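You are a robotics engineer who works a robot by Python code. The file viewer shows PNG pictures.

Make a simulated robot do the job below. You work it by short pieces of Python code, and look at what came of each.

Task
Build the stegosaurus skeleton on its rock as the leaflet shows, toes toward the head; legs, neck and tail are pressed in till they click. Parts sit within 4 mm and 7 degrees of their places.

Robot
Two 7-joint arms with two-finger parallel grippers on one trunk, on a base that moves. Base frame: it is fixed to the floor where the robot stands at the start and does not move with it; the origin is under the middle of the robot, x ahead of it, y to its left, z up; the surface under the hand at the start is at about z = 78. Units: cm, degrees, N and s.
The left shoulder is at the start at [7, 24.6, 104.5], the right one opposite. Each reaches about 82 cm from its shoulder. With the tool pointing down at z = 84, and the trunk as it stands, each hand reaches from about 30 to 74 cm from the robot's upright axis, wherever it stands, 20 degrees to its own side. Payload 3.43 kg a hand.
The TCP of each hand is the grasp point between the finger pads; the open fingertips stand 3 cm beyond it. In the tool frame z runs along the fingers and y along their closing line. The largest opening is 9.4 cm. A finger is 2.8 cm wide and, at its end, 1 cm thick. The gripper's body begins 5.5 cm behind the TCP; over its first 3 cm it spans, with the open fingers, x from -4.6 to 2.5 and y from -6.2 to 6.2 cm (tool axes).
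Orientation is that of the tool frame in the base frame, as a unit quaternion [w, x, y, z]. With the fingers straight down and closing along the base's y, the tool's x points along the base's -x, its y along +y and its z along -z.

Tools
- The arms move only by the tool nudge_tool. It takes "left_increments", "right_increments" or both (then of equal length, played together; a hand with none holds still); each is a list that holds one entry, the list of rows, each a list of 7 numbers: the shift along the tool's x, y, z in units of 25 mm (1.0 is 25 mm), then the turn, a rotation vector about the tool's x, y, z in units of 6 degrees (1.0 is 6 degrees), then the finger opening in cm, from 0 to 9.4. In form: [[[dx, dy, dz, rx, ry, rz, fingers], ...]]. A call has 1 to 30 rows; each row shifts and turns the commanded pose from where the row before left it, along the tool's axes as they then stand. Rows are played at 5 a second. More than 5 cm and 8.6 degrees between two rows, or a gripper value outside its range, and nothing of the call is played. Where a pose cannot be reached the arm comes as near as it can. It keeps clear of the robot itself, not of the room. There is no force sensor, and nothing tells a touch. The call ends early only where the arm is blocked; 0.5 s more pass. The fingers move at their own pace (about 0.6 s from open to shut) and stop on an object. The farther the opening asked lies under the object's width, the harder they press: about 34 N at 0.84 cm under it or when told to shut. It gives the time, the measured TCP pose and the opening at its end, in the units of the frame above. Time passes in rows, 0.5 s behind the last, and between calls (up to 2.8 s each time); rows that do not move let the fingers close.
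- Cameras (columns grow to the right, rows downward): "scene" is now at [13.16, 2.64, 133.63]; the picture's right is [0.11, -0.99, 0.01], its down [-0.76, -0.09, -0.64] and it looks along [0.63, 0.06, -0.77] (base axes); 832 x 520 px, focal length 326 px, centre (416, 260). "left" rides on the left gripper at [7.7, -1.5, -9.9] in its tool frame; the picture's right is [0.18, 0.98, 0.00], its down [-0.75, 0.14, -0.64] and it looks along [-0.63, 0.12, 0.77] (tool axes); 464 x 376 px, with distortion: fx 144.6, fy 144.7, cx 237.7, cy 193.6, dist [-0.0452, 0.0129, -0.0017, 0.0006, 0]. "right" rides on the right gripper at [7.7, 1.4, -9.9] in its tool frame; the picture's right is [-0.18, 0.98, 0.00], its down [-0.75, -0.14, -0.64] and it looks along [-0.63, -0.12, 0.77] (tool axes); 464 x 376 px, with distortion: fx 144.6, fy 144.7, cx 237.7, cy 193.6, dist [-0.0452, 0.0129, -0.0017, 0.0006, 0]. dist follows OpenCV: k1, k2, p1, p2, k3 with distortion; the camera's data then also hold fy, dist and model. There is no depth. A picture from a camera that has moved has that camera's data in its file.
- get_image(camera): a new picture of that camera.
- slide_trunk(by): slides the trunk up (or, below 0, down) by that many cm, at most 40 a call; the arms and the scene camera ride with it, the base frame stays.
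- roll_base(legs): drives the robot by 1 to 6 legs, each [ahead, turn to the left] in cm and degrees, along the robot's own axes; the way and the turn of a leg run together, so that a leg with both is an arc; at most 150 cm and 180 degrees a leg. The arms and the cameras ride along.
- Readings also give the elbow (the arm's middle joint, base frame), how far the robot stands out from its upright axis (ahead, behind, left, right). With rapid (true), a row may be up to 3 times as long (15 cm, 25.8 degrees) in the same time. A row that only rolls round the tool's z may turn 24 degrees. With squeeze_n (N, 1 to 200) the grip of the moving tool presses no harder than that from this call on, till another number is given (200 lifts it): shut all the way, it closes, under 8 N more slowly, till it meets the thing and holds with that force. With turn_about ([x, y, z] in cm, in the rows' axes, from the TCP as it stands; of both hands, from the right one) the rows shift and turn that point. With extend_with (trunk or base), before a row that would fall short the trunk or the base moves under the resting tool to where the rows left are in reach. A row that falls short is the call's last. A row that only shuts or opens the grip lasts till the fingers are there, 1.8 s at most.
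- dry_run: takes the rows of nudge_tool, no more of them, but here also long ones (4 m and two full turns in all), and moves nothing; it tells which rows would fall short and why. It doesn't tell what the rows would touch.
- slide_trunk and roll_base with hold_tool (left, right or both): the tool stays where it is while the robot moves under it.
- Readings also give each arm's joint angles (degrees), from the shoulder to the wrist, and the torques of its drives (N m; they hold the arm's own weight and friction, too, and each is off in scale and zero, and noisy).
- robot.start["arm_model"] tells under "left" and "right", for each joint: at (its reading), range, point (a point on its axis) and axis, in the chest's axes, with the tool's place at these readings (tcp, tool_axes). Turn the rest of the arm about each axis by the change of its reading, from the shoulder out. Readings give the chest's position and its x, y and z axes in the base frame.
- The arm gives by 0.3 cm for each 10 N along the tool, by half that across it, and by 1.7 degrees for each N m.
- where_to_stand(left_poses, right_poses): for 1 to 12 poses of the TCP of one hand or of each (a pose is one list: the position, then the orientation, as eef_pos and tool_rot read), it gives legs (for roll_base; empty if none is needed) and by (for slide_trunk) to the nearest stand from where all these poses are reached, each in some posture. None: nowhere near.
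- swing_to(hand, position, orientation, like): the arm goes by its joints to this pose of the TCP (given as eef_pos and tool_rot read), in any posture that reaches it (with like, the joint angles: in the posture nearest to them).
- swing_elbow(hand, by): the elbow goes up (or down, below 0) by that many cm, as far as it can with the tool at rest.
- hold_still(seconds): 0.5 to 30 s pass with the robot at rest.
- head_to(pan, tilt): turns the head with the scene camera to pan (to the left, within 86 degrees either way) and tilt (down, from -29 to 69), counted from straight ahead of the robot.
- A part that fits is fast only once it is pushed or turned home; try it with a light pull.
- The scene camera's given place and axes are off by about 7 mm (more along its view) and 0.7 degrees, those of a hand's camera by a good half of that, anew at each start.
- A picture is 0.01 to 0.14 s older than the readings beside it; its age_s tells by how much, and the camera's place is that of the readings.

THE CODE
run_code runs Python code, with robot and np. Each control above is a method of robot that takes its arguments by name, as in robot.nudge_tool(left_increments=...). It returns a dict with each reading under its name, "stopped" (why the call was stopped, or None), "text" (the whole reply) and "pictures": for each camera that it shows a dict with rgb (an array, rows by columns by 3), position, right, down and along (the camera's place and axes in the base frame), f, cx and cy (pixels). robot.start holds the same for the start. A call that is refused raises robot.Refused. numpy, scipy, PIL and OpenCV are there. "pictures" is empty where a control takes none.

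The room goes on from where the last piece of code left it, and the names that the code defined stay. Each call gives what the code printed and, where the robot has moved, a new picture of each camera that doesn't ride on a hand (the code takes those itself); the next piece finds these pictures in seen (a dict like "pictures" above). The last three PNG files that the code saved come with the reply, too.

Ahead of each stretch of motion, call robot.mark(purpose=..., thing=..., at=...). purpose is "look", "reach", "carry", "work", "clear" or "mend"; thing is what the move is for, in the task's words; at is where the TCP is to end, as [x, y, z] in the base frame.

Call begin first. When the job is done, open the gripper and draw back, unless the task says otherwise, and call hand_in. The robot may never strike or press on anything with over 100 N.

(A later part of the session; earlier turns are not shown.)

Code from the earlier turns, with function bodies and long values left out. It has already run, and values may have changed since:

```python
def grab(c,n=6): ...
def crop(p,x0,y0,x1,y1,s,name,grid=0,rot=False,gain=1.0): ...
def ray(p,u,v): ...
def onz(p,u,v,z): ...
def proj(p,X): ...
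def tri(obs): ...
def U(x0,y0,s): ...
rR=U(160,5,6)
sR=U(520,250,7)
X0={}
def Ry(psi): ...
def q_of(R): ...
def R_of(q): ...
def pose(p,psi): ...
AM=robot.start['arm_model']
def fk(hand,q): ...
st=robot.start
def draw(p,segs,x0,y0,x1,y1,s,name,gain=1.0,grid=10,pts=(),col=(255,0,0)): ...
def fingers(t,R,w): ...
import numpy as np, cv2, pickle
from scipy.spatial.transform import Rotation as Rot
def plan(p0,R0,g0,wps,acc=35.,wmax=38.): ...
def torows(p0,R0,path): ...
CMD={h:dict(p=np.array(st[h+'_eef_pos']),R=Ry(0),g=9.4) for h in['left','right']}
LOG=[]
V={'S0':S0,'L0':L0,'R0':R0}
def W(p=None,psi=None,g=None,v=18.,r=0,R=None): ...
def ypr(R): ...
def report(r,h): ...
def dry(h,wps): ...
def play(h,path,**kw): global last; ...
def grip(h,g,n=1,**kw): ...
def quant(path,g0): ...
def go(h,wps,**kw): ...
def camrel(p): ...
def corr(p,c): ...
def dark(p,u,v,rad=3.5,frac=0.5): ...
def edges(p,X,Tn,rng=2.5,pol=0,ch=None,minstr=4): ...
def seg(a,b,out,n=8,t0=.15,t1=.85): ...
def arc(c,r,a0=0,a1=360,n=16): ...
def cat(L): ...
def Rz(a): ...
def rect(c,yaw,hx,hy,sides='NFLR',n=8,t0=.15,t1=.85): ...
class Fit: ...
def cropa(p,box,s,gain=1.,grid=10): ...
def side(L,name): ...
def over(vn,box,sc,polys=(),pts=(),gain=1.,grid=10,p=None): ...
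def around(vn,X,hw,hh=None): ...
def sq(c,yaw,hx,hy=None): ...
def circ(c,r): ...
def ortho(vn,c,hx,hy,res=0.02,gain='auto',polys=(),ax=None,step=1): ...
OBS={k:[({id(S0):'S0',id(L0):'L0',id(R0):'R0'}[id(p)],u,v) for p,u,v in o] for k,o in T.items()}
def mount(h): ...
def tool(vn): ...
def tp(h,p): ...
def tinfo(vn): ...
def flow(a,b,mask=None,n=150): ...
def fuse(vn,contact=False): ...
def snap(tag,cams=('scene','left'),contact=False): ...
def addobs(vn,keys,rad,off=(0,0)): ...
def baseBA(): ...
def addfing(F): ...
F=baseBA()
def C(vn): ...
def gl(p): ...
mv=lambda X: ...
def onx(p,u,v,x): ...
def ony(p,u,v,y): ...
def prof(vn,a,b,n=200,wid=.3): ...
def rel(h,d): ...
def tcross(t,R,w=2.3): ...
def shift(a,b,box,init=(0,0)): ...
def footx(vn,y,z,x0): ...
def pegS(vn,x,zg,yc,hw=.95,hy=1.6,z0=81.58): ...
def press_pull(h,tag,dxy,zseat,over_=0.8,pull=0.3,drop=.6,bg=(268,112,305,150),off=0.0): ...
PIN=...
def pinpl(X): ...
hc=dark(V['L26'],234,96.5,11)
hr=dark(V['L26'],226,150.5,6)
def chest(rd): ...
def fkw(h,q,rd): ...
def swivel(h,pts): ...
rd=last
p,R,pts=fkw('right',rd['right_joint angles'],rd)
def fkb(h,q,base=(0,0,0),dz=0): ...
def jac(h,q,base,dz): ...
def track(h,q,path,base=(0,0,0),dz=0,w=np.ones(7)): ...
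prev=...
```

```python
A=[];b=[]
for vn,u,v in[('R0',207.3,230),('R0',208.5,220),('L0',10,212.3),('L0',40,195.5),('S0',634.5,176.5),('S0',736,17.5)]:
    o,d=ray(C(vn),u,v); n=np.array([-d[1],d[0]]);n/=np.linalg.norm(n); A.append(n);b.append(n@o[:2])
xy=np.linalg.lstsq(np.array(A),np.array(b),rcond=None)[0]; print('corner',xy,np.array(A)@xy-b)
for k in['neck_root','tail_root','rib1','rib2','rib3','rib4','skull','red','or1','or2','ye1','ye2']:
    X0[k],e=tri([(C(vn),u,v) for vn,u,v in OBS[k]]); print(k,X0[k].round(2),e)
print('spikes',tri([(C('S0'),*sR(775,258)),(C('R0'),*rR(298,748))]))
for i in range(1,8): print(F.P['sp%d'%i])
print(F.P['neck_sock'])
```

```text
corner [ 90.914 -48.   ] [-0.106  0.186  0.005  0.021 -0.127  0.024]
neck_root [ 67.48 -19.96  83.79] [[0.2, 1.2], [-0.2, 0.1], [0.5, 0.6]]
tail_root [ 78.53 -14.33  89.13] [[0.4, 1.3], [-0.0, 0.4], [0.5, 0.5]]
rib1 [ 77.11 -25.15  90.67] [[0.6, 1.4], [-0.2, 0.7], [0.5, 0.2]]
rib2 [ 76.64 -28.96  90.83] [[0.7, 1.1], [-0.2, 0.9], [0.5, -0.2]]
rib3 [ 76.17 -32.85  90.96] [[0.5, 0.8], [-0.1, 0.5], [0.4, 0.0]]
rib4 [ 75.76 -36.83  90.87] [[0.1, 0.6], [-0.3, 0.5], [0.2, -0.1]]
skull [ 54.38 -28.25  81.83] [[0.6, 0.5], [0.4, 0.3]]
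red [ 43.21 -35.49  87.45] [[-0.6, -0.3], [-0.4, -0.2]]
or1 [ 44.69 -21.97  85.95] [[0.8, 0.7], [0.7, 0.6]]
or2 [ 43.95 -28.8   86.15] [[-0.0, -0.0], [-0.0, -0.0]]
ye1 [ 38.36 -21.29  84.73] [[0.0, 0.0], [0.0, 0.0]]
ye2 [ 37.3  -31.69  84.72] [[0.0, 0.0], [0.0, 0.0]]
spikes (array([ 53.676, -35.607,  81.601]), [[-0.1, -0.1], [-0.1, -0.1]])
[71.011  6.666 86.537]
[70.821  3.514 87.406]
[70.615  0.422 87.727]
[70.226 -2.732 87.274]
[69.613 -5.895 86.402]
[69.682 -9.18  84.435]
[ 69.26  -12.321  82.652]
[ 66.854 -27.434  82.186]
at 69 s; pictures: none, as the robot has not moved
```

```python
def wall(X): X=np.atleast_2d(X); return X[:,1]-(-48.0+0.095*(90.9-X[:,0]))
SEQ=[('spine',(70.2,-2.7,88.5),-95.4),('',(70.2,-2.7,104),-95.4),('pl',(48.65,11.5,101),-89),
 ('',(76,-25,104),-5),('rib1',(77.1,-25.2,92),-5.4),('',(77,-25,108),-5),('pl',(48.6,13,103),1),
 ('',(76,-36,104),-5),('rib4',(75.8,-36.8,92),-5.4),('',(75.8,-36.8,108),-5),('pl',(48.7,6.8,100),1),
 ('',(78,-14,104),-95),('tail',(78.5,-14.3,90.5),-95.4),('',(78,-14,106),-95),('pl',(48.5,21,102),-89),
 ('',(67,-20,104),-95),('neck',(67.5,-20,85),-95.4),('pl',(48.8,2,98),-89),
 ('',(53.7,-35.6,98),-95),('spikes',(53.7,-35.6,84),-95.4),('',(53.7,-30,108),-95),('pl',(48.3,33,104),-89),
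 ('',(54.5,-24,104),-95),('skull',(54.5,-24,84),-95.4),('pl',(49,-6,96),-89)]
def simseq(h,q,seq,base,dz=0):
    q=np.array(q,float); p,R,_=fkb(h,q,base,dz)
    for nm,pt,psi in seq:
        Rt=Ry(psi) if np.isscalar(psi) else psi
        path=plan(p,R,4,[dict(p=pt,R=Rt,v=25)]); qs=track(h,q,path,base,dz); q=qs[-1]; p,R=np.array(pt,float),Rt
        pts=fkb(h,q,base,dz)[2]; wl=min(wall(fkb(h,x,base,dz)[2][3:5]).min() for x in qs[::2]+[q])
        if nm: print('%-7s d %.1f sw %4.0f wall %.1f j1max %.0f elbow'%(nm,np.linalg.norm(pts[5]-pts[1]),swivel(h,pts),wl,max(x[0] for x in qs)),pts[3].round(0),q.round(0))
    return q
for base in[(12.85,1.7,15),(16,7.5,8)]:
    print(base); q=simseq('right',last['right_joint angles'],SEQ,base)
```

```text
(12.85, 1.7, 15)
spine   d 47.5 sw  -26 wall 24.6 j1max 164 elbow [ 41.  -4. 124.] [142. -23. -13.  93.  50. -66. 112.]
pl      d 41.2 sw  -40 wall 36.7 j1max 192 elbow [ 19.  -2. 128.] [192. -35.  23. 109.  64. -87. 136.]
rib1    d 52.2 sw   -1 wall 22.0 j1max 150 elbow [ 47. -21. 125.] [141.  14. -17.  78.  21. -72.  18.]
pl      d 43.0 sw  -25 wall 22.1 j1max 185 elbow [ 23.  -7. 131.] [185. -23.  28. 105.  48. -83.  58.]
rib4    d 53.6 sw    1 wall 14.5 j1max 149 elbow [ 46. -27. 124.] [142.  24. -25.  74.  19. -74.   7.]
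pl      d 37.4 sw  -25 wall 14.9 j1max 189 elbow [ 21.  -8. 131.] [189. -20.  25. 118.  47. -75.  46.]
tail    d 53.3 sw  -27 wall 32.6 j1max 140 elbow [ 47. -10. 121.] [131.  -9. -28.  75.  52. -76. 105.]
pl      d 48.9 sw  -48 wall 32.4 j1max 185 elbow [ 21.   2. 124.] [185. -45.  21.  89.  74. -97. 149.]
neck    d 41.9 sw  -28 wall 32.0 j1max 158 elbow [ 44.  -8. 125.] [140. -13. -29. 107.  55. -56.  80.]
pl      d 33.6 sw  -42 wall 33.2 j1max 197 elbow [ 17.  -3. 127.] [197. -36.  17. 127.  65. -81. 117.]
spikes  d 32.6 sw  -13 wall 17.7 j1max 168 elbow [ 40. -21. 130.] [156.   7. -46. 129.  35. -37.  53.]
pl      d 59.6 sw  -46 wall 26.5 j1max 196 elbow [ 29.   6. 120.] [ 157.  -52.    6.   47.   80. -113.  177.]
skull   d 29.3 sw  -31 wall 31.3 j1max 171 elbow [ 39.  -7. 128.] [150. -18. -33. 136.  65. -46.  54.]
pl      d 28.6 sw  -45 wall 31.7 j1max 196 elbow [ 18.  -1. 126.] [196. -40.   6. 137.  68. -79.  99.]
(16, 7.5, 8)
spine   d 45.7 sw  -26 wall 27.7 j1max 164 elbow [ 42.  -1. 125.] [146. -24. -10.  98.  50. -63. 105.]
pl      d 37.7 sw  -41 wall 40.1 j1max 200 elbow [ 18.   1. 128.] [200. -30.  29. 117.  63. -86. 130.]
rib1    d 52.4 sw    0 wall 23.6 j1max 150 elbow [ 47. -19. 125.] [140.  14. -15.  78.  20. -72.  14.]
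pl      d 39.6 sw  -25 wall 23.8 j1max 192 elbow [ 21.  -4. 131.] [192. -18.  33. 113.  48. -82.  53.]
rib4    d 54.7 sw    2 wall 16.0 j1max 145 elbow [ 47. -24. 123.] [139.  24. -22.  69.  20. -76.   4.]
pl      d 34.2 sw  -24 wall 16.6 j1max 195 elbow [ 20.  -6. 132.] [195. -16.  28. 125.  46. -74.  41.]
tail    d 52.5 sw  -27 wall 35.5 j1max 142 elbow [ 48.  -7. 122.] [132. -11. -26.  77.  51. -75. 100.]
pl      d 45.1 sw  -49 wall 35.5 j1max 198 elbow [ 19.   5. 125.] [198. -41.  32.  99.  75. -95. 143.]
neck    d 41.7 sw  -28 wall 34.3 j1max 159 elbow [ 45.  -6. 125.] [140. -14. -28. 108.  55. -56.  74.]
pl      d 30.6 sw  -43 wall 34.8 j1max 204 elbow [ 17.   1. 127.] [204. -33.  20. 133.  65. -81. 110.]
spikes  d 34.7 sw  -14 wall 19.0 j1max 166 elbow [ 41. -18. 129.] [153.   8. -45. 124.  35. -40.  48.]
pl      d 55.6 sw  -56 wall 28.8 j1max 207 elbow [ 24.  10. 121.] [ 184.  -54.   22.   66.   88. -111.  165.]
skull   d 29.9 sw  -32 wall 32.9 j1max 169 elbow [ 42.  -5. 127.] [149. -18. -35. 134.  66. -47.  46.]
pl      d 26.5 sw  -47 wall 33.4 j1max 200 elbow [ 19.   4. 125.] [200. -42.   6. 142.  69. -81.  89.]
at 69 s; pictures: none, as the robot has not moved
```

```python
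RNG=np.array(AM['right']['range'])
def track(h,q,path,base=(0,0,0),dz=0,marg=np.array([18,14,15,5,15,15,10.])):
    q=np.array(q,float); out=[]
    for pt,Rt,g in path:
        for it in range(3):
            p,R,J=jac(h,q,base,dz); e=np.r_[pt-p,np.degrees(Rot.from_matrix(Rt@R.T).as_rotvec())]
            q=q+J.T@np.linalg.solve(J@J.T+1e-4*np.eye(6),e)
            if it<2:
                n=np.linalg.svd(J)[2][-1]; viol=np.maximum(q-(RNG[:,1]-marg),0)+np.minimum(q-(RNG[:,0]+marg),0); act=(viol!=0)
                if act.any(): q=q+n*np.clip(-(viol@n)/((n[act]**2).sum()+.02),-5,5)
        out.append(q.copy())
    return out
for base,dz in[((12.85,1.7,15),0),((12.85,1.7,15),10),((16,7.5,8),0)]:
    print(base,dz); q=simseq('right',last['right_joint angles'],SEQ,base,dz)
```

```text
(12.85, 1.7, 15) 0
spine   d 47.5 sw   -9 wall 26.6 j1max 164 elbow [ 43.  -9. 126.] [144.  -9.  -1.  93.  27. -60. 124.]
pl      d 41.2 sw   11 wall 26.5 j1max 169 elbow [ 34. -16. 133.] [167.   3.  43. 109.  10. -74. 172.]
rib1    d 52.2 sw   74 wall 5.5 j1max 133 elbow [ 46. -38. 112.] [ 122.   60.   55.   78.  -40. -105.   66.]
pl      d 43.0 sw   47 wall 7.6 j1max 143 elbow [ 45. -20. 126.] [141.  18.  69. 105. -14. -94. 115.]
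rib4    d 53.6 sw   80 wall 1.4 j1max 135 elbow [ 43. -42. 110.] [ 125.   71.   53.   74.  -43. -110.   55.]
pl      d 37.4 sw   51 wall 1.8 j1max 149 elbow [ 45. -26. 125.] [142.  30.  66. 118. -21. -91. 114.]
tail    d 53.3 sw   44 wall 15.6 j1max 139 elbow [ 49. -28. 119.] [130.  35.  30.  75. -23. -84. 150.]
pl      d 48.9 sw    2 wall 16.9 j1max 163 elbow [ 33.  -7. 130.] [163. -14.  44.  89.  21. -81. 174.]
neck    d 41.9 sw   59 wall 3.4 j1max 161 elbow [ 43. -39. 116.] [145.  59.  22. 107. -47. -78. 161.]
pl      d 33.6 sw   23 wall 4.2 j1max 170 elbow [ 35. -25. 132.] [170.  20.  37. 127.  -6. -70. 173.]
spikes  d 32.6 sw    3 wall 6.6 j1max 201 elbow [ 36. -27. 131.] [167.  18. -43. 129.   3. -35.  79.]
pl      d 59.6 sw   -4 wall 31.3 j1max 196 elbow [ 34.   2. 122.] [ 148.  -35.   38.   47.   36. -104.  187.]
skull   d 29.3 sw   11 wall 2.4 j1max 204 elbow [ 36. -26. 131.] [168.  18. -22. 136. -15. -34. 115.]
pl      d 28.6 sw    2 wall 18.4 j1max 188 elbow [ 25. -20. 134.] [187.   4.  14. 137.  14. -60. 136.]
(12.85, 1.7, 15) 10
spine   d 48.0 sw   -8 wall 26.7 j1max 164 elbow [ 47.  -8. 131.] [131.  -9.  -1.  91.  24. -47. 120.]
pl      d 38.5 sw    9 wall 30.8 j1max 161 elbow [ 36. -12. 141.] [160.  -4.  40. 115.   2. -54. 166.]
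rib1    d 52.0 sw   57 wall 6.4 j1max 136 elbow [ 48. -36. 122.] [122.  55.  36.  79. -42. -80.  54.]
pl      d 40.0 sw   39 wall 7.0 j1max 146 elbow [ 45. -17. 136.] [141.  13.  58. 112. -24. -72. 107.]
rib4    d 53.4 sw   61 wall 2.6 j1max 140 elbow [ 44. -41. 121.] [127.  66.  31.  74. -44. -84.  42.]
pl      d 34.8 sw   47 wall 0.6 j1max 152 elbow [ 47. -23. 134.] [137.  25.  56. 124. -37. -72. 111.]
tail    d 53.3 sw   36 wall 16.7 j1max 135 elbow [ 52. -26. 126.] [121.  31.  24.  74. -25. -68. 142.]
pl      d 46.4 sw    4 wall 16.8 j1max 155 elbow [ 36.  -5. 138.] [155. -18.  43.  96.  12. -64. 170.]
neck    d 43.3 sw   53 wall 3.2 j1max 155 elbow [ 46. -38. 123.] [128.  56.  24. 104. -58. -63. 158.]
pl      d 31.3 sw   17 wall 6.3 j1max 161 elbow [ 38. -18. 141.] [161.   9.  32. 132. -15. -46. 165.]
spikes  d 34.7 sw   -0 wall 10.6 j1max 178 elbow [ 44. -30. 135.] [148.  28. -37. 124.   6. -17.  67.]
pl      d 57.2 sw    4 wall 29.2 j1max 187 elbow [ 36.   3. 131.] [142. -34.  42.  59.  20. -84. 182.]
skull   d 31.6 sw    5 wall 8.4 j1max 191 elbow [ 45. -25. 135.] [145.  20. -19. 131. -20. -13. 109.]
pl      d 26.7 sw    8 wall 19.4 j1max 169 elbow [ 34. -19. 142.] [169.   6.  15. 141.  -7. -35. 141.]
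(16, 7.5, 8) 0
spine   d 45.7 sw   -7 wall 29.8 j1max 164 elbow [ 43.  -7. 127.] [147.  -9.   2.  98.  25. -58. 119.]
pl      d 37.7 sw   17 wall 21.8 j1max 168 elbow [ 34. -16. 133.] [168.  10.  49. 117.   4. -74. 174.]
rib1    d 52.4 sw   76 wall 8.1 j1max 129 elbow [ 45. -36. 112.] [ 117.   59.   61.   78.  -41. -106.   62.]
pl      d 39.6 sw   48 wall 9.4 j1max 142 elbow [ 45. -20. 126.] [142.  22.  74. 113. -15. -94. 114.]
rib4    d 54.7 sw   80 wall 4.7 j1max 129 elbow [ 42. -38. 110.] [ 119.   67.   59.   69.  -42. -110.   48.]
pl      d 34.2 sw   53 wall 4.5 j1max 146 elbow [ 44. -26. 124.] [142.  35.  70. 125. -21. -93. 113.]
tail    d 52.5 sw   48 wall 16.8 j1max 138 elbow [ 49. -27. 118.] [128.  36.  35.  77. -27. -85. 148.]
pl      d 45.1 sw    6 wall 18.1 j1max 167 elbow [ 34.  -7. 132.] [167.  -8.  52.  99.  16. -78. 174.]
neck    d 41.7 sw   65 wall 5.2 j1max 157 elbow [ 41. -38. 114.] [139.  63.  30. 108. -49. -84. 158.]
pl      d 30.6 sw   30 wall 5.4 j1max 170 elbow [ 35. -25. 130.] [170.  28.  41. 133. -11. -73. 175.]
spikes  d 34.7 sw  105 wall -1.7 j1max 125 elbow [ 21. -42.  98.] [ 124.  118.   62.  124.  -57. -125.  156.]
pl      d 55.6 sw  -35 wall -0.6 j1max 45 elbow [ 27.   7. 124.] [  -4.  223.  213.   66.   64. -101.  168.]
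skull   d 29.9 sw   73 wall -0.7 j1max 34 elbow [ 28. -43. 112.] [ 34. 108. 137. 135. -58. -88. 162.]
pl      d 26.5 sw   90 wall -1.1 j1max 99 elbow [ 43. -38. 108.] [  99.   68.  105.  142.  -25. -125.  217.]
at 69 s; pictures: none, as the robot has not moved
```

```python
SEQ=[('spine',(70.2,-2.7,88.5),84.6),('',(70.2,-2.7,104),84.6),('pl',(48.65,11.5,101),91),
 ('',(76,-29,101),-5),('rib2',(76.6,-29,92),-5.4),('',(76,-29,102),-5),('pl',(48.6,13,103),1),
 ('',(75.8,-36.8,101),-5),('rib4',(75.8,-36.8,92),-5.4),('',(75.8,-36.8,101),-5),('pl',(48.7,6.8,100),1),
 ('',(78,-14,104),85),('tail',(78.5,-14.3,90.5),84.6),('',(78,-14,106),85),('pl',(48.5,21,102),91),
 ('',(67,-20,104),85),('neck',(67.5,-20,85),84.6),('pl',(48.8,2,98),91),
 ('',(54.5,-24,98),85),('skull',(54.5,-24,84),84.6),('pl',(49,-6,96),91),
 ('',(53.7,-30,98),-5),('spikes',(53.7,-35.6,84),-95.4),('',(53.7,-30,108),-95),('pl',(48.3,33,104),-89),
 ('',(43.2,-30,105),-95),('red',(43.2,-35.4,87),-95.4),('',(43.2,-30,105),-95),('pl',(48.6,11.5,106),-89)]
for base,dz in[((6,0,35),0),((6,0,50),0),((3,0,50),8)]:
    print(base,dz,fkb('right',last['right_joint angles'],base,dz)[2][1]); q=simseq('right',last['right_joint angles'],SEQ,base,dz)
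```

```text
(6, 0, 35) 0 [ 25.109 -15.086 104.71 ]
spine   d 46.8 sw  -15 wall 33.5 j1max 164 elbow [ 42.  -5. 126.] [142.   1. -25.  94.  35. -61. -66.]
pl      d 38.7 sw   -0 wall 30.6 j1max 177 elbow [ 28. -11. 133.] [177.  -0.  13. 115.  20. -72. -23.]
rib2    d 53.7 sw  -11 wall 23.3 j1max 149 elbow [ 47. -18. 123.] [143.  28. -46.  73.  33. -75.   4.]
pl      d 40.5 sw   -5 wall 23.6 j1max 179 elbow [ 27. -10. 133.] [177.  -4.  13. 111.  26. -77.  67.]
rib4    d 55.5 sw   -3 wall 15.6 j1max 157 elbow [ 47. -24. 122.] [148.  38. -48.  66.  26. -78.   2.]
pl      d 35.2 sw  -11 wall 17.9 j1max 183 elbow [ 23. -10. 133.] [183.  -9.   4. 123.  31. -70.  51.]
tail    d 53.6 sw   75 wall 13.7 j1max 140 elbow [ 49. -30. 111.] [ 129.   69.   45.   74.  -42. -104.  -19.]
pl      d 46.0 sw   51 wall 15.1 j1max 147 elbow [ 46. -12. 124.] [139.  26.  58.  97. -18. -97.  29.]
neck    d 42.7 sw   97 wall 3.5 j1max 137 elbow [ 40. -40. 102.] [ 127.  101.   56.  105.  -57. -116.   -5.]
pl      d 31.7 sw   83 wall 3.5 j1max 132 elbow [ 48. -31. 112.] [ 132.   71.   70.  131.  -27. -118.   42.]
skull   d 30.8 sw  111 wall -1.3 j1max 124 elbow [ 28. -42.  94.] [ 124.  132.   65.  133.  -54. -135.    5.]
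pl      d 27.6 sw   95 wall -0.4 j1max 124 elbow [ 43. -38. 106.] [ 119.   92.   83.  139.  -24. -132.   42.]
spikes  d 35.2 sw   81 wall -2.5 j1max 107 elbow [ 22. -44. 108.] [ 81. 138.  90. 123. -57. -97. 144.]
pl      d 56.4 sw  -28 wall 0.7 j1max 57 elbow [ 28.   6. 124.] [ -30.  212.  183.   63.   57. -100.  171.]
red     d 27.2 sw  111 wall -0.8 j1max 111 elbow [ 12. -39.  95.] [ 111.  162.   89.  140.  -43. -141.  162.]
pl      d 40.9 sw    4 wall -0.1 j1max 77 elbow [ 28. -14. 134.] [ -1. 176. 196. 110.  20. -83. 165.]
(6, 0, 50) 0 [ 28.362  -9.626 104.71 ]
spine   d 42.5 sw  -19 wall 41.1 j1max 164 elbow [ 43.   1. 127.] [147.   6. -45. 106.  41. -57. -79.]
pl      d 33.0 sw  -17 wall 36.6 j1max 187 elbow [ 22.  -5. 133.] [187. -16. -10. 128.  38. -74. -40.]
rib2    d 52.4 sw  -34 wall 30.3 j1max 145 elbow [ 52.  -9. 122.] [138.  32. -76.  78.  60. -80. -15.]
pl      d 34.9 sw  -22 wall 30.7 j1max 186 elbow [ 21.  -3. 132.] [186. -19. -10. 124.  43. -80.  51.]
rib4    d 55.0 sw  -29 wall 23.4 j1max 152 elbow [ 52. -15. 121.] [145.  43. -82.  68.  54. -82. -17.]
pl      d 29.8 sw  -27 wall 23.9 j1max 187 elbow [ 18.  -2. 131.] [187. -27. -20. 135.  48. -76.  34.]
tail    d 50.6 sw  -23 wall 37.4 j1max 150 elbow [ 50.  -4. 124.] [140.  22. -58.  84.  47. -71. -87.]
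pl      d 40.1 sw  -10 wall 37.4 j1max 176 elbow [ 28.  -3. 133.] [176.  -9.   2. 112.  32. -76. -22.]
neck    d 40.5 sw  -27 wall 34.7 j1max 160 elbow [ 48.  -4. 126.] [ 143.   17.  -66.  111.   53.  -53. -114.]
pl      d 26.5 sw  -28 wall 36.2 j1max 185 elbow [ 18.  -0. 130.] [185. -31. -28. 141.  48. -73. -69.]
skull   d 29.9 sw  -27 wall 32.9 j1max 152 elbow [ 44.  -4. 128.] [ 150.   13.  -78.  135.   59.  -43. -142.]
pl      d 23.3 sw  -35 wall 33.4 j1max 168 elbow [ 20.   6. 128.] [168. -38. -54. 148.  57. -74. -96.]
spikes  d 36.3 sw  -43 wall 26.8 j1max 149 elbow [ 51.  -8. 122.] [138.  30. -92. 120.  77. -61.  21.]
pl      d 50.5 sw  -92 wall 35.8 j1max 142 elbow [ 21.  17. 112.] [ 118.  -59.  -82.   84.  130. -138.  165.]
red     d 29.8 sw  -34 wall 24.4 j1max 152 elbow [ 46. -10. 128.] [ 152.   23. -109.  135.   65.  -54.    8.]
pl      d 35.6 sw -100 wall 36.1 j1max 142 elbow [ 20.  18. 109.] [ 102.  -62. -115.  122.  133. -158.  140.]
(3, 0, 50) 8 [ 25.288  -9.564 112.709]
spine   d 45.7 sw  -15 wall 40.9 j1max 164 elbow [ 46.  -1. 131.] [137.  18. -38.  97.  36. -48. -80.]
pl      d 32.3 sw  -17 wall 41.6 j1max 172 elbow [ 24.  -0. 140.] [172. -14. -13. 129.  37. -56. -53.]
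rib2    d 54.9 sw  -33 wall 29.1 j1max 138 elbow [ 52. -11. 125.] [129.  42. -66.  69.  59. -73. -14.]
pl      d 33.7 sw  -16 wall 29.9 j1max 174 elbow [ 24.  -1. 140.] [174. -14. -12. 126.  36. -61.  42.]
rib4    d 57.4 sw  -22 wall 21.2 j1max 148 elbow [ 51. -18. 124.] [140.  55. -69.  58.  46. -75. -13.]
pl      d 29.2 sw  -20 wall 22.2 j1max 173 elbow [ 23.   0. 140.] [173. -17. -21. 136.  42. -55.  25.]
tail    d 53.5 sw  -15 wall 35.4 j1max 146 elbow [ 51.  -8. 127.] [134.  35. -46.  74.  35. -63. -83.]
pl      d 39.3 sw  -11 wall 35.6 j1max 165 elbow [ 28.   2. 139.] [165. -10.  -2. 114.  30. -61. -33.]
neck    d 44.3 sw  -23 wall 34.0 j1max 150 elbow [ 49.  -7. 129.] [ 136.   30.  -56.  101.   50.  -44. -114.]
pl      d 26.5 sw  -23 wall 34.3 j1max 169 elbow [ 24.   2. 139.] [169. -19. -30. 141.  47. -51. -81.]
skull   d 34.0 sw  -19 wall 28.9 j1max 152 elbow [ 46. -10. 133.] [ 149.   30.  -68.  126.   57.  -28. -145.]
pl      d 24.1 sw  -27 wall 29.3 j1max 160 elbow [ 27.   4. 138.] [ 160.  -18.  -47.  146.   56.  -49. -107.]
spikes  d 39.7 sw  -42 wall 24.7 j1max 144 elbow [ 51. -11. 126.] [133.  41. -80. 113.  81. -52.  19.]
pl      d 49.5 sw -109 wall 35.0 j1max 139 elbow [ 20.  19. 111.] [  82.  -55. -118.   87.  154. -145.  167.]
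red     d 32.1 sw -106 wall 30.0 j1max 81 elbow [ 52.  -3. 103.] [  68.   28.  -72.  130.  149. -119.   26.]
pl      d 33.7 sw -108 wall 34.5 j1max 84 elbow [ 20.  19. 110.] [  76.  -56. -128.  126.  150. -158.  138.]
at 69 s; pictures: none, as the robot has not moved
```

```python
for base,dz in[((5,0,38),13),((5,0,38),19)]:
    print(base,dz,fkb('right',last['right_joint angles'],base,dz)[2][1]); q=simseq('right',last['right_joint angles'],SEQ,base,dz)
SL=[('hover',(62.95,54.8,88),-101),('pelv',(62.95,54.8,82.8),-101),('',(60,50,101),-120),('pl',(48.45,21,97.2),-179),('',(50,30,102),-150),('sh',(56.3,48.4,82.8),-83.5),('',(52,25,103),-140),('pl',(48.8,2,93.3),-179)]
q=simseq('left',last['left_joint angles'],SL,(5,0,0),0)
```

```text
(5, 0, 38) 13 [ 24.775 -13.94  117.709]
spine   d 47.9 sw  -11 wall 35.0 j1max 164 elbow [ 48.  -4. 133.] [127.  11. -21.  92.  29. -43. -72.]
pl      d 35.0 sw   -2 wall 37.5 j1max 163 elbow [ 32.  -5. 144.] [162.  -3.   8. 124.  14. -45. -35.]
rib2    d 54.4 sw  -21 wall 25.2 j1max 136 elbow [ 51. -16. 129.] [125.  35. -44.  71.  43. -62.  -8.]
pl      d 36.2 sw   -2 wall 25.9 j1max 165 elbow [ 31.  -5. 145.] [164.  -4.  10. 121.  16. -50.  58.]
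rib4    d 56.3 sw   -2 wall 16.0 j1max 147 elbow [ 50. -25. 128.] [136.  52. -41.  63.  19. -63.  -3.]
pl      d 31.7 sw   -9 wall 16.8 j1max 165 elbow [ 30.  -4. 145.] [165.  -9.   0. 131.  27. -41.  37.]
tail    d 54.3 sw   -6 wall 31.0 j1max 140 elbow [ 51. -12. 129.] [124.  30. -24.  71.  23. -57. -74.]
pl      d 42.4 sw    4 wall 31.0 j1max 156 elbow [ 35.  -2. 142.] [152.  -4.  18. 106.   8. -54. -16.]
neck    d 45.3 sw    6 wall 17.7 j1max 175 elbow [ 49. -20. 132.] [139.  40. -29.  99.  -4. -32. -75.]
pl      d 28.8 sw  -13 wall 24.6 j1max 164 elbow [ 30.  -3. 144.] [164. -11.  -7. 137.  35. -36. -70.]
skull   d 34.7 sw  -12 wall 25.3 j1max 150 elbow [ 48. -16. 135.] [ 140.   30.  -45.  124.   56.  -16. -145.]
pl      d 25.6 sw  -19 wall 25.7 j1max 159 elbow [ 31.  -2. 143.] [ 159.  -12.  -22.  143.   52.  -33. -102.]
spikes  d 39.0 sw  -38 wall 22.2 j1max 141 elbow [ 51. -15. 130.] [124.  32. -59. 114.  85. -42.  15.]
pl      d 52.8 sw   -2 wall 33.1 j1max 172 elbow [ 34.   6. 137.] [140. -18.  18.  76.  22. -71. 171.]
red     d 30.6 sw  -10 wall 12.9 j1max 183 elbow [ 41. -26. 138.] [166.  38. -82. 133.  50. -14.   7.]
pl      d 35.6 sw  -14 wall 31.0 j1max 178 elbow [ 26.  -3. 145.] [171. -14.   4. 122.  34. -57. 136.]
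(5, 0, 38) 19 [ 24.729 -13.883 123.709]
spine   d 49.5 sw  -10 wall 35.1 j1max 164 elbow [ 50.  -4. 134.] [118.  15. -17.  87.  28. -37. -73.]
pl      d 35.1 sw   -6 wall 38.3 j1max 153 elbow [ 34.  -0. 148.] [153.  -9.   6. 123.  21. -34. -46.]
rib2    d 55.5 sw  -17 wall 24.2 j1max 131 elbow [ 53. -17. 131.] [117.  40. -36.  66.  38. -56.  -8.]
pl      d 36.0 sw   -3 wall 25.0 j1max 156 elbow [ 34.  -1. 148.] [155.  -7.   8. 121.  16. -38.  52.]
rib4    d 57.4 sw    3 wall 14.9 j1max 142 elbow [ 50. -26. 130.] [126.  59. -29.  58.  12. -59.  -1.]
pl      d 32.0 sw   -9 wall 15.6 j1max 154 elbow [ 34.  -1. 148.] [154.  -9.   0. 130.  28. -29.  29.]
tail    d 55.6 sw   16 wall 24.6 j1max 141 elbow [ 53. -18. 131.] [117.  45.  -3.  66.  -7. -54. -60.]
pl      d 42.3 sw    6 wall 24.3 j1max 150 elbow [ 37.   1. 145.] [144.  -5.  18. 106.   2. -45. -17.]
neck    d 47.5 sw   -5 wall 27.4 j1max 151 elbow [ 52. -16. 134.] [122.  38. -25.  93.  18. -27. -94.]
pl      d 29.6 sw   -8 wall 27.8 j1max 152 elbow [ 36.  -2. 148.] [152.  -5.  -6. 135.  29. -22. -73.]
skull   d 37.6 sw   -3 wall 21.8 j1max 152 elbow [ 50. -21. 136.] [ 135.   44.  -37.  117.   36.   -5. -135.]
pl      d 27.0 sw  -11 wall 22.2 j1max 149 elbow [ 39.  -4. 147.] [ 149.    0.  -19.  141.   52.  -16. -112.]
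spikes  d 41.7 sw  -32 wall 19.7 j1max 139 elbow [ 52. -19. 132.] [119.  42. -50. 108.  85. -33.   9.]
pl      d 52.5 sw    1 wall 31.8 j1max 162 elbow [ 36.   7. 140.] [134. -18.  18.  77.  16. -63. 170.]
red     d 33.4 sw   -2 wall 8.9 j1max 179 elbow [ 41. -32. 139.] [174.  52. -84. 127.  49.  -3.  -1.]
pl      d 34.9 sw   -8 wall 28.8 j1max 169 elbow [ 31.  -2. 150.] [162. -10.   6. 124.  25. -44. 136.]
hover   d 58.6 sw   65 wall 86.6 j1max 115 elbow [ 30.  48. 110.] [115.  53.  48.  52. -35. -99. -78.]
pelv    d 58.6 sw   62 wall 90.0 j1max 114 elbow [ 31.  48. 108.] [109.  53.  48.  53. -38. -91. -81.]
pl      d 38.7 sw   71 wall 82.6 j1max 138 elbow [ 27.  47. 116.] [ 133.   52.   62.  115.  -31. -106.  -90.]
sh      d 49.7 sw   69 wall 87.5 j1max 145 elbow [ 24.  52. 110.] [127.  67.  39.  86. -49. -89. -46.]
pl      d 44.7 sw   62 wall 66.7 j1max 142 elbow [ 37.  33. 118.] [121.  19.  70. 100. -34. -93. -78.]
at 69 s; pictures: none, as the robot has not moved
```

```python
robot.mark(purpose='mend',thing='pelvis, which lies 6 cm from where it was',at=[62.95,54.78,88.5])
go('left',[W(rel('left',(0,0,4.5)),v=10,r=2.5),W(tp('left',(57.9,54.78,88.5)),-101,5.0,v=14)])
b0=last['robot x, y, heading']; pre={h:(np.array(last[h+'_eef_pos']),R_of(last[h+'_tool_rot'])) for h in CMD}
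r=robot.roll_base(legs=[[5.0,0.0]]); last=r; print(r['text'])
```

```text
left t 71.0 pos [57.91 54.7  88.44] cmd [57.79 54.87 88.55] d [ 0.12 -0.17 -0.11] yaw,tx,ty [-101.446   -0.427   -0.201] grip 5.05 stopped None
   q [116.1, 53.2, 47.4, 53.1, -34.7, -99.6, -78.1] tq [16.13, -6.59, 5.65, -3.39, 0.06, -0.16, -0.03]
time_s: 72.7
left_eef_pos: [62.85, 54.67, 88.42]
left_tool_rot: [-0.001, 0.771, 0.637, 0.0]
left_grip_width: 5.05
left_joint angles: [116.1, 52.8, 47.2, 53.0, -34.8, -99.7, -77.4]
left_joint torques: [16.03, -5.66, 5.72, -3.06, 0.01, 0.0, -0.04]
left_elbow: [30.11, 46.43, 111.02]
right_eef_pos: [56.31, -27.12, 113.23]
right_tool_rot: [-0.001, 0.0, 1.0, 0.0]
right_grip_width: 9.41
right_joint angles: [164.1, 5.1, -1.2, 77.8, 28.7, -104.1, 30.4]
right_joint torques: [15.32, -0.57, -0.09, -6.13, 0.04, 0.14, -0.1]
right_elbow: [22.93, -27.45, 130.96]
trunk travel left (down, up): [-62.2, 21.8]
robot x, y, heading: [5.23, -0.05, 0.1]
stands out: [63.3, 27.2, 65.1, 33.4]
chest position: [4.98, 1.39, 104.35]
chest axes: [[1.0, -0.0002, -0.0001], [0.0002, 0.9999, -0.013], [0.0001, 0.013, 0.9999]]
head pan, tilt: [6.4, 50.3]
at 73 s; pictures: scene
```

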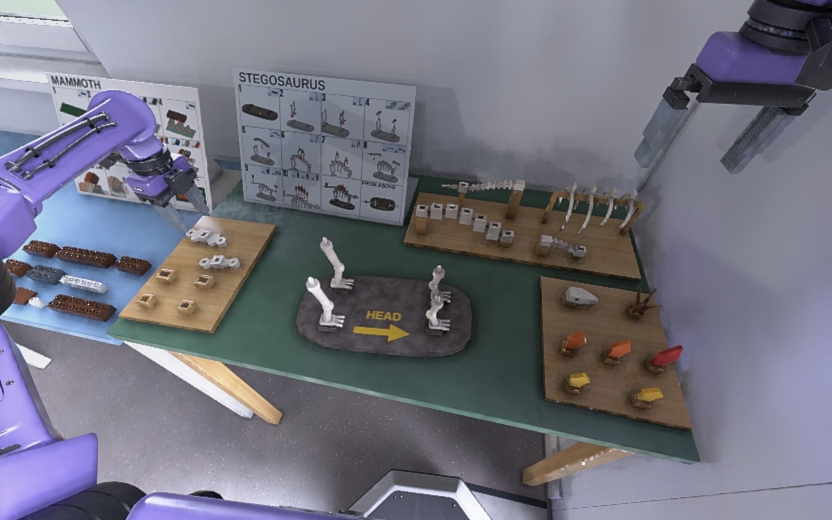

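```python
for h in CMD: CMD[h]['p']=CMD[h]['p']+[4.96,0.0,0]
snap(27,('scene','left','right'))
p=C('L27'); g=np.array([62.95,54.78,80.38]); ax=Rz(-11)[:,1]
Hs=[onz(p,*dark(V['L27'],*proj(p,g+ax*d)[0],5),80.38) for d in(-4,4)]; print(Hs)
print('scene',[onz(C('S27'),*dark(V['S27'],*proj(C('S27'),g+ax*d)[0],2.6),80.38) for d in(-4,4)])
for k in['sh_l','sh_r','sp1','sp4','sp7','neck_sock']:
    u=proj(C('S27'),F.P[k])[0]; print(k,(np.array(dark(V['S27'],*u,2.6))-u).round(2))
pc=(Hs[0]+Hs[1])/2; ya=np.degrees(np.arctan2(*(Hs[1]-Hs[0])[[1,0]]))-90; print(pc,ya,np.linalg.norm(Hs[1]-Hs[0]))
side([ortho('L27',pc,3.5,6.5,.015,polys=[circ(h,.4) for h in Hs]+[sq(pc,ya,1.2,1)])],'a.png')
```

```text
L27 fused [62.876 54.757 88.494] [-100.87    0.15    0.07] meas-cmd-off [ 0.024 -0.034 -0.01 ] w 5.05
R27 fused [ 56.24  -27.135 113.253] [ 0.01 -0.02  0.06] meas-cmd-off [-0.09   0.068 -0.055] w 9.41
[array([62.274, 51.034, 80.38 ]), array([63.794, 58.807, 80.38 ])]
scene [array([62.223, 50.827, 80.38 ]), array([63.676, 58.649, 80.38 ])]
sh_l [ 0.21 -0.15]
sh_r [0.59 0.14]
sp1 [ 0.1  -0.27]
sp4 [0.55 0.01]
sp7 [ 0.07 -0.08]
neck_sock [-0.39 -0.28]
[63.034 54.921 80.38 ] -11.065701447725544 7.920222487839064
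at 73 s; pictures: a.png
```

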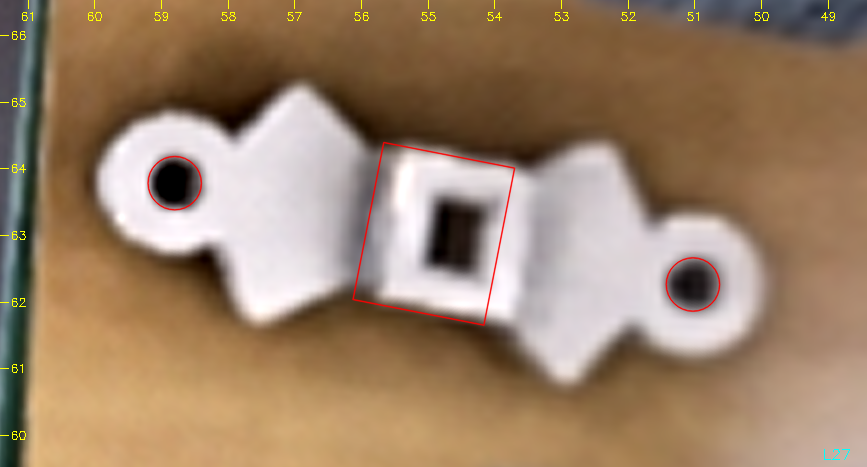

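```python
robot.mark(purpose='reach',thing='pelvis',at=[63.0,54.9,82.8])
p0=rel('left',(.14,.13,0))
go('left',[W(p0+[0,0,-2],-101.1,v=6,r=1),W((p0[0],p0[1],82.87),v=5)])
snap(28); t,R=tool('L28')
c=np.array([pc[0],pc[1],81.07]); ax=Rz(ya)[:,1]
pl=[sq(c,ya,1.2,1.0)]+[circ(pc+ax*d,.4) for d in(-4,4)]+[gl(x) for x in tcross(t+R[:,2]*(t[2]-81.07),R,2.5)]
side([over('L28',(185,115,285,225),7,pl)],'a.png')
```

```text
left t 74.5 pos [63.11 54.85 82.77] cmd [62.89 55.   82.87] d [ 0.22 -0.15 -0.1 ] yaw,tx,ty [-100.873    0.088    0.073] grip 5.05 stopped None
   q [109.9, 52.3, 46.1, 52.2, -36.6, -91.2, -81.7] tq [16.28, -4.49, 4.91, -3.3, -0.03, 0.05, -0.07]
L28 fused [63.096 54.885 82.802] [-100.89    0.13    0.09] meas-cmd-off [ 0.144 -0.037 -0.027] w 5.05
at 75 s; pictures: scene, a.png
```

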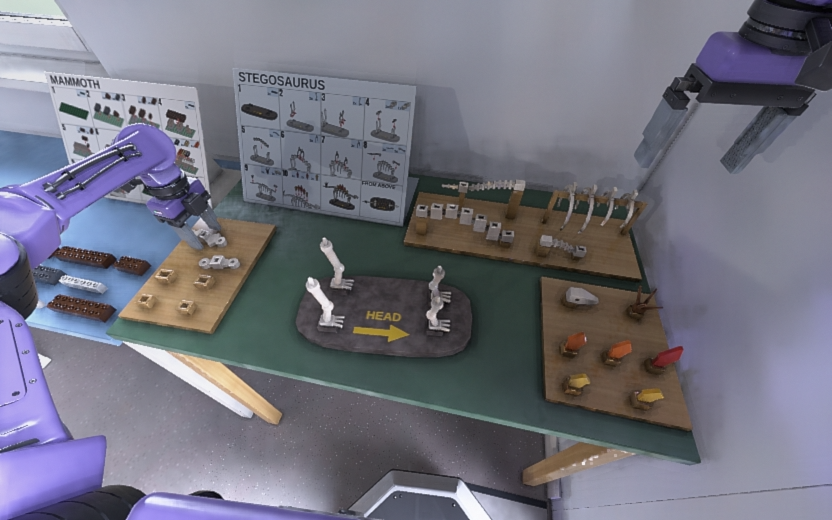

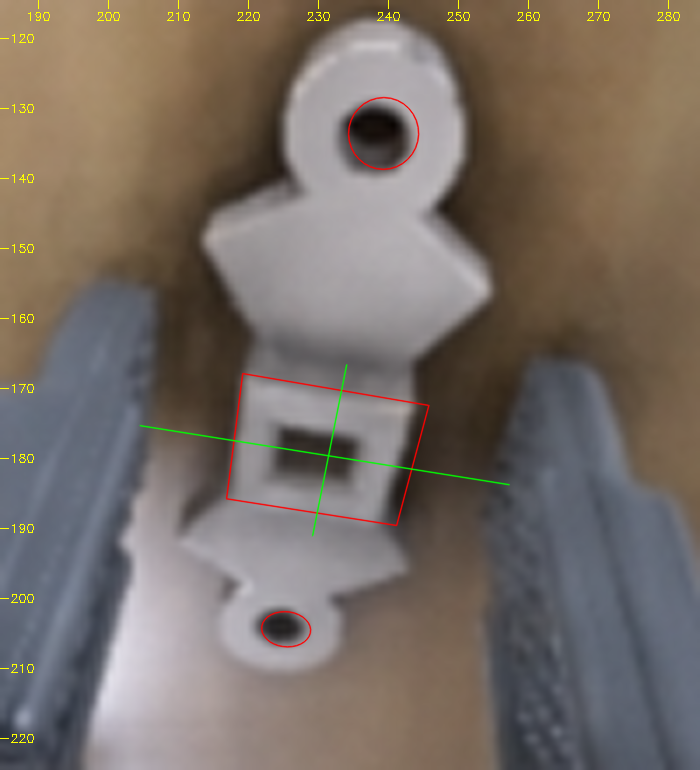

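```python
grip('left',0.0); snap(29); t,R=tool('L29')
def rings(vn,half,zt):
    t,R=tool(vn); Fq=Fit(); Fq.par('g',[0,0,zt,0,0],[.5,.5,.05,3,1.]); Fq.par('r',[1.05,.42],[.1,.1])
    def cen(P,sg):
        g=P['g']; return t+R@np.array([g[0]+sg*half*np.cos(np.radians(g[3])),g[1]+sg*half*np.sin(np.radians(g[3])),g[2]+sg*half*np.radians(g[4])])
    a0=np.degrees(np.arctan2(R[1,0],R[0,0]))
    Fq.ed(vn,lambda P:arc(cen(P,1),P['r'][0],a0+60,a0+120,5),pol=-1,rng=2.,name='o1'); Fq.ed(vn,lambda P:arc(cen(P,1),P['r'][0],a0-120,a0-60,5),pol=-1,rng=2.,name='o2')
    Fq.ed(vn,lambda P:arc(cen(P,1),P['r'][1],0,360,14),pol=1,rng=2.,name='h1'); Fq.ed(vn,lambda P:arc(cen(P,-1),P['r'][1],0,360,12),pol=1,rng=2.,name='h2')
    Fq.solve((1,1,.6)); Fq.show(thr=.6); return Fq
Fq=rings('L29',4,2.42)
side([Fq.view('L29',(200,110,270,220),8,gain=1.2)],'a.png')
```

```text
left t 75.5 pos [63.03 55.   82.75] cmd [62.89 55.   82.87] d [ 0.14 -0.   -0.12] yaw,tx,ty [-100.873   -0.088   -0.073] grip 2.29 stopped None
   q [109.8, 52.3, 46.2, 52.0, -36.4, -91.2, -81.9] tq [16.35, -4.78, 5.2, -3.66, -0.03, -0.06, 0.01]
L29 fused [63.053 54.96  82.798] [-100.88   -0.09   -0.01] meas-cmd-off [ 0.08   0.075 -0.034] w 2.29
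g [-0.056  0.005  2.425  0.16  -0.445] +- [0.03 0.01 0.05 0.2  0.46]
r [1.047 0.388] +- [0.01 0.01]
cost 2.1
at 76 s; pictures: scene, a.png
```

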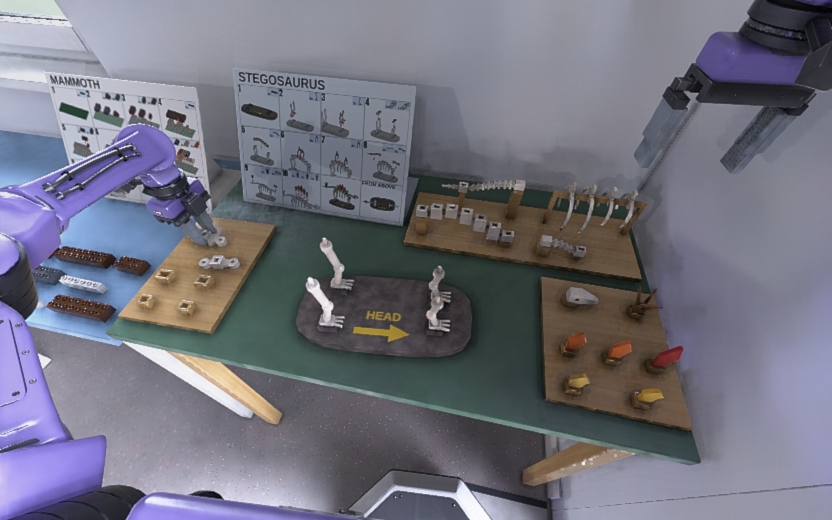

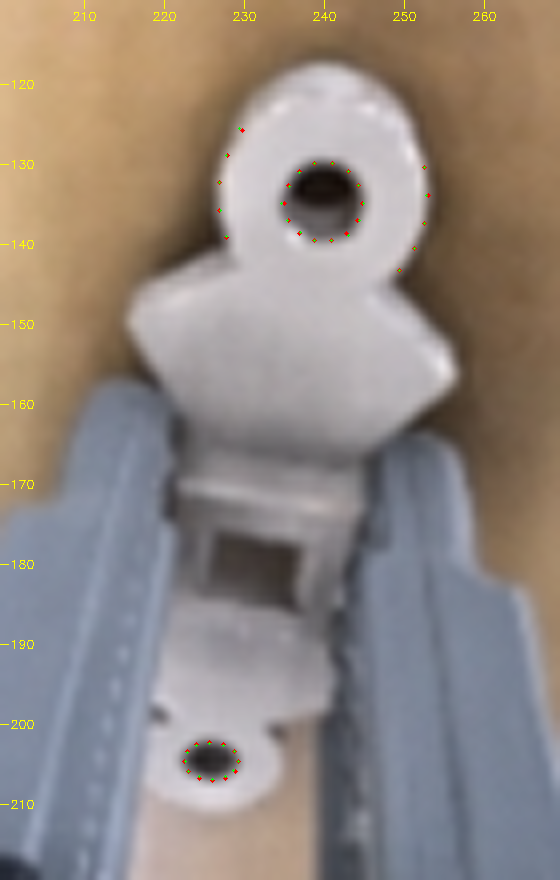

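```python
robot.mark(purpose='carry',thing='pelvis onto the hind legs',at=[48.5,21.05,97.2])
T_=(48.51,21.05)
wps=[W(rel('left',(0,0,2)),v=8),W(tp('left',(60.5,50,101.5)),-112,v=16,r=8),W(tp('left',(*T_,102.5)),-178.8,v=18,r=2.5),W(tp('left',(*T_,99.5)),v=5)]
go('left',wps); snap(30); t,R=tool('L30')
rc=[t+R@np.array([-.056+sg*4,0,2.43]) for sg in(1,-1)]
pl=sum([pinpl(PIN[k]) for k in('HF','HN')],[])+[dict(p=circ(c+[0,0,d],1.05),c=(0,255,255)) for c in rc for d in(0,-1.27)]
side([over('L30',(195,85,285,215),7,pl,gain=1.2),over('S30',around('S30',(48.5,21,96),30,45),10,pl,gain=1.2)],'a.png')
```

```text
left t 81.1 pos [48.5  20.95 99.38] cmd [48.4  21.14 99.55] d [ 0.1  -0.19 -0.17] yaw,tx,ty [-178.51     0.001   -0.115] grip 2.27 stopped None
   q [135.0, 50.9, 63.1, 113.1, -27.1, -108.8, -88.3] tq [11.62, -3.88, 6.85, -3.87, -0.06, 0.03, -0.06]
L30 fused [48.568 20.992 99.433] [-178.52    0.04   -0.13] meas-cmd-off [ 0.088 -0.087 -0.101] w 2.27
at 81 s; pictures: scene, a.png
```

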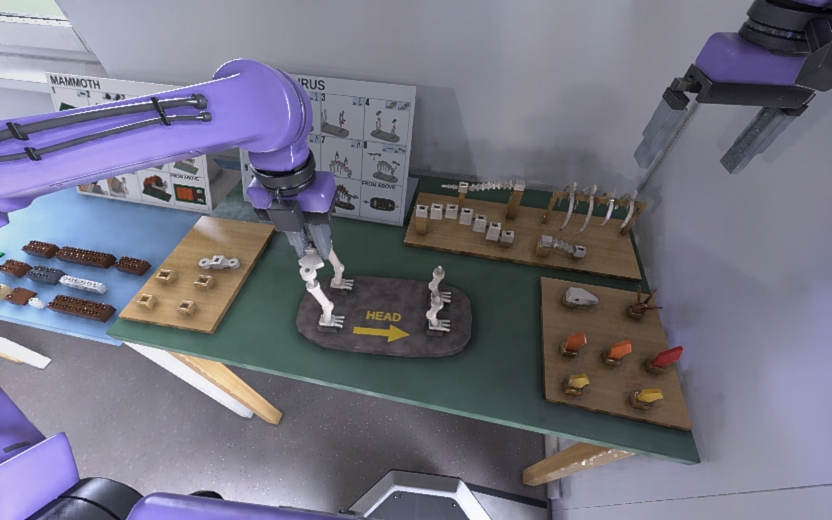

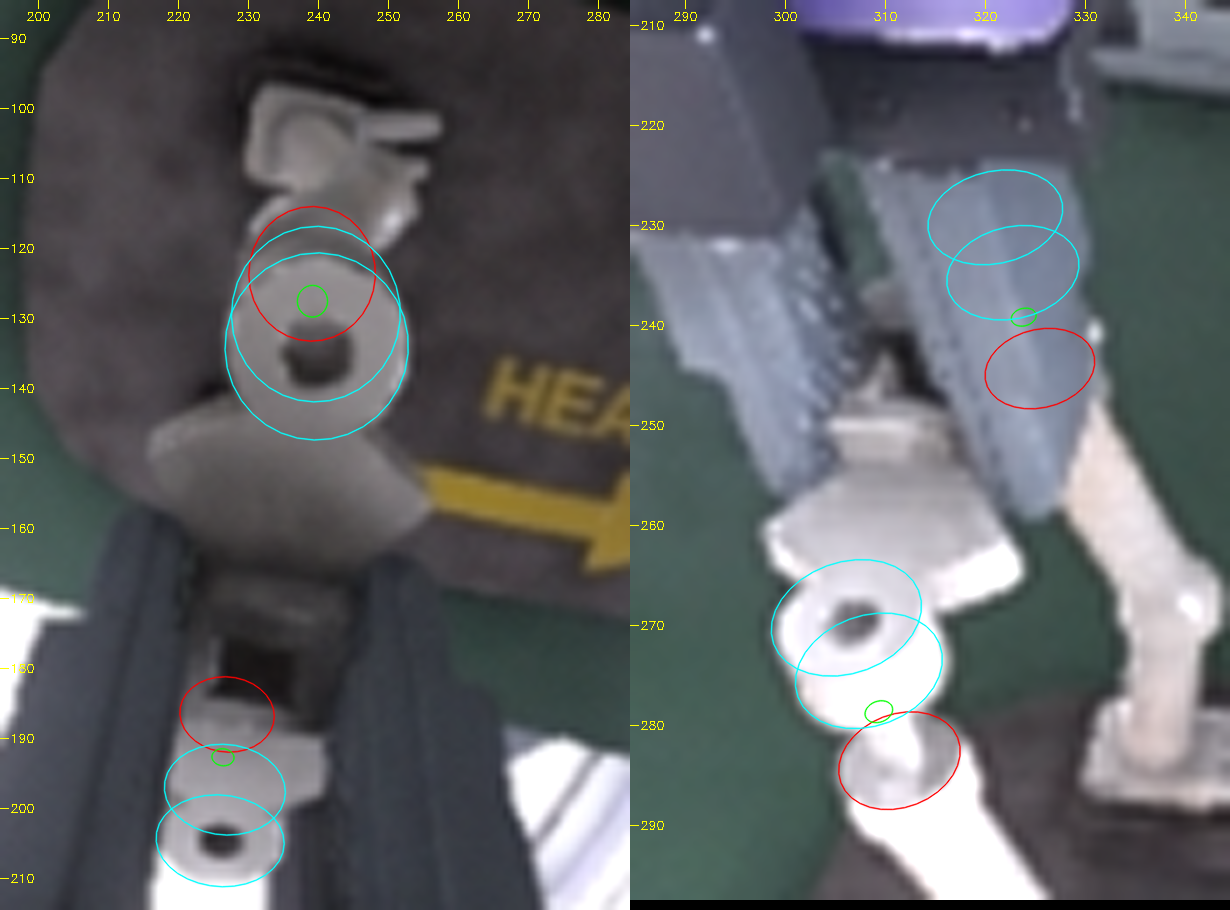

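```python
def ringcheck(tag,half,kF,kN,zt):
    Fq=rings('L'+tag,half,zt); t,R=tool('L'+tag); g=Fq.P['g']
    cen=lambda sg:t+R@np.array([g[0]+sg*half*np.cos(np.radians(g[3])),g[1]+sg*half*np.sin(np.radians(g[3])),g[2]])
    print('rings (hand cam)',cen(1),cen(-1))
    F2=Fit(); F2.par('dF',PIN[kF],[.3,.3,.01]); F2.par('dN',PIN[kN],[.3,.3,.01]); F2.par('rN',cen(-1),[.3,.3,.01]); F2.par('r',[.9,1.05,.39],.03)
    F2.ed('L'+tag,lambda P:arc(P['dF'],P['r'][0],-55,55,10),rng=1.5,name='discF')
    F2.ed('S'+tag,lambda P:arc(P['rN'],P['r'][2],0,360,12),rng=1.5,pol=1,name='holeN')
    F2.ed('S'+tag,lambda P:arc(P['dN'],P['r'][0],140,300,10),rng=1.2,name='discN')
    F2.solve((1,.7)); F2.show(thr=.6)
    side([F2.view('L'+tag,around('L'+tag,PIN[kF],22),14,gain='auto'),F2.view('S'+tag,around('S'+tag,PIN[kN]+[0,0,1.5],18),17,gain='auto')],'a.png')
    return cen(1),cen(-1),F2
o=ringcheck('30',4,'HF','HN',2.43)
```

```text
g [-0.081  0.022  2.432 -0.01  -0.401] +- [0.03 0.01 0.05 0.21 0.46]
r [1.057 0.391] +- [0.02 0.01]
cost 4.3
rings (hand cam) [52.492 21.074 97.009] [44.495 20.865 96.991]
dF [52.431 21.113 93.5  ] +- [0.04 0.03 0.01]
dN [44.439 21.004 93.5  ] +- [0.05 0.05 0.01]
rN [44.425 20.748 96.991] +- [0.04 0.03 0.01]
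r [0.908 1.05  0.379] +- [0.03 0.03 0.02]
cost 3.2
  ed L30 discF 9 / 10 mean -0.05 rms 0.39
at 81 s; pictures: a.png
```

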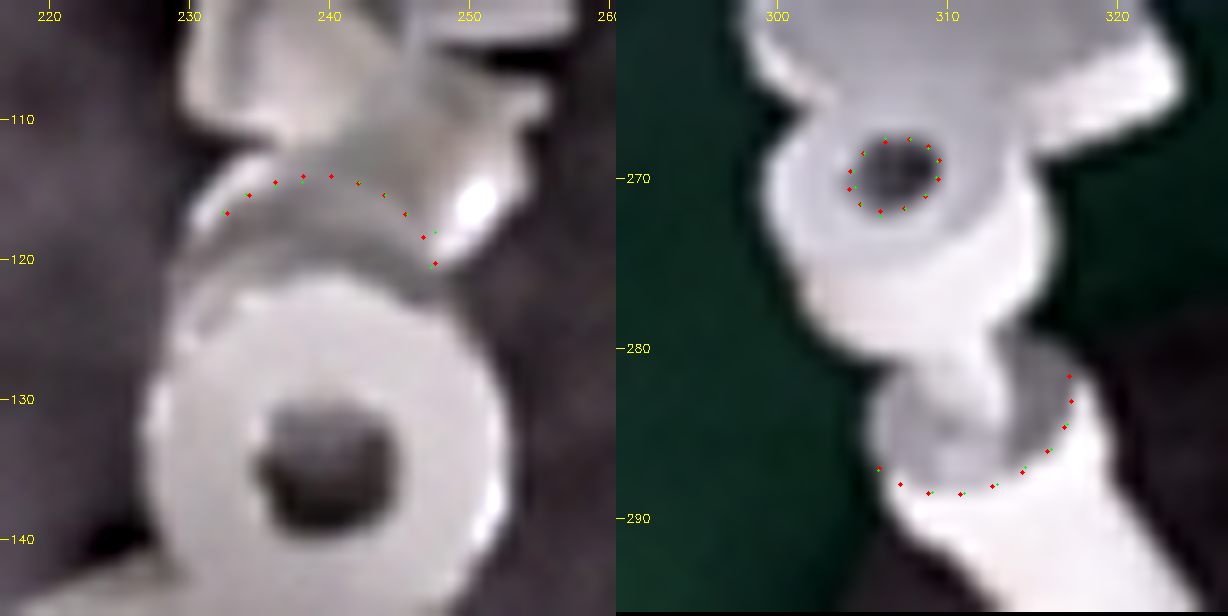

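```python
p0=rel('left',(-.05,.11,0))
go('left',[W(p0+[0,0,-.4],-179.7,v=2,r=.2),W((p0[0],p0[1],97.2),v=1.8)])
snap(31,contact=True)
print('pelvis in hand',shift('L30','L31',(222,138,252,165)))
side([over('L31',(200,100,280,215),6,gain=1.3),over('S31',around('S31',(48.5,21,95),25,35),10,sum([pinpl(PIN[k]) for k in('HN',)],[]),gain=1.1)],'a.png')
```

```text
left t 82.7 pos [48.54 20.98 97.08] cmd [48.35 21.25 97.2 ] d [ 0.19 -0.27 -0.12] yaw,tx,ty [-179.542    0.001   -0.229] grip 2.27 stopped None
   q [132.7, 52.0, 62.5, 115.1, -31.2, -105.8, -90.1] tq [11.08, -3.1, 5.86, -2.71, 0.03, 0.02, -0.04]
L31 fused [48.614 21.064 97.044] [-179.59   -0.01   -0.2 ] meas-cmd-off [ 0.154 -0.096 -0.106] w 2.27
pelvis in hand (array([-0.3 ,  0.09], dtype=float32), 0.976)
at 83 s; pictures: scene, a.png
```

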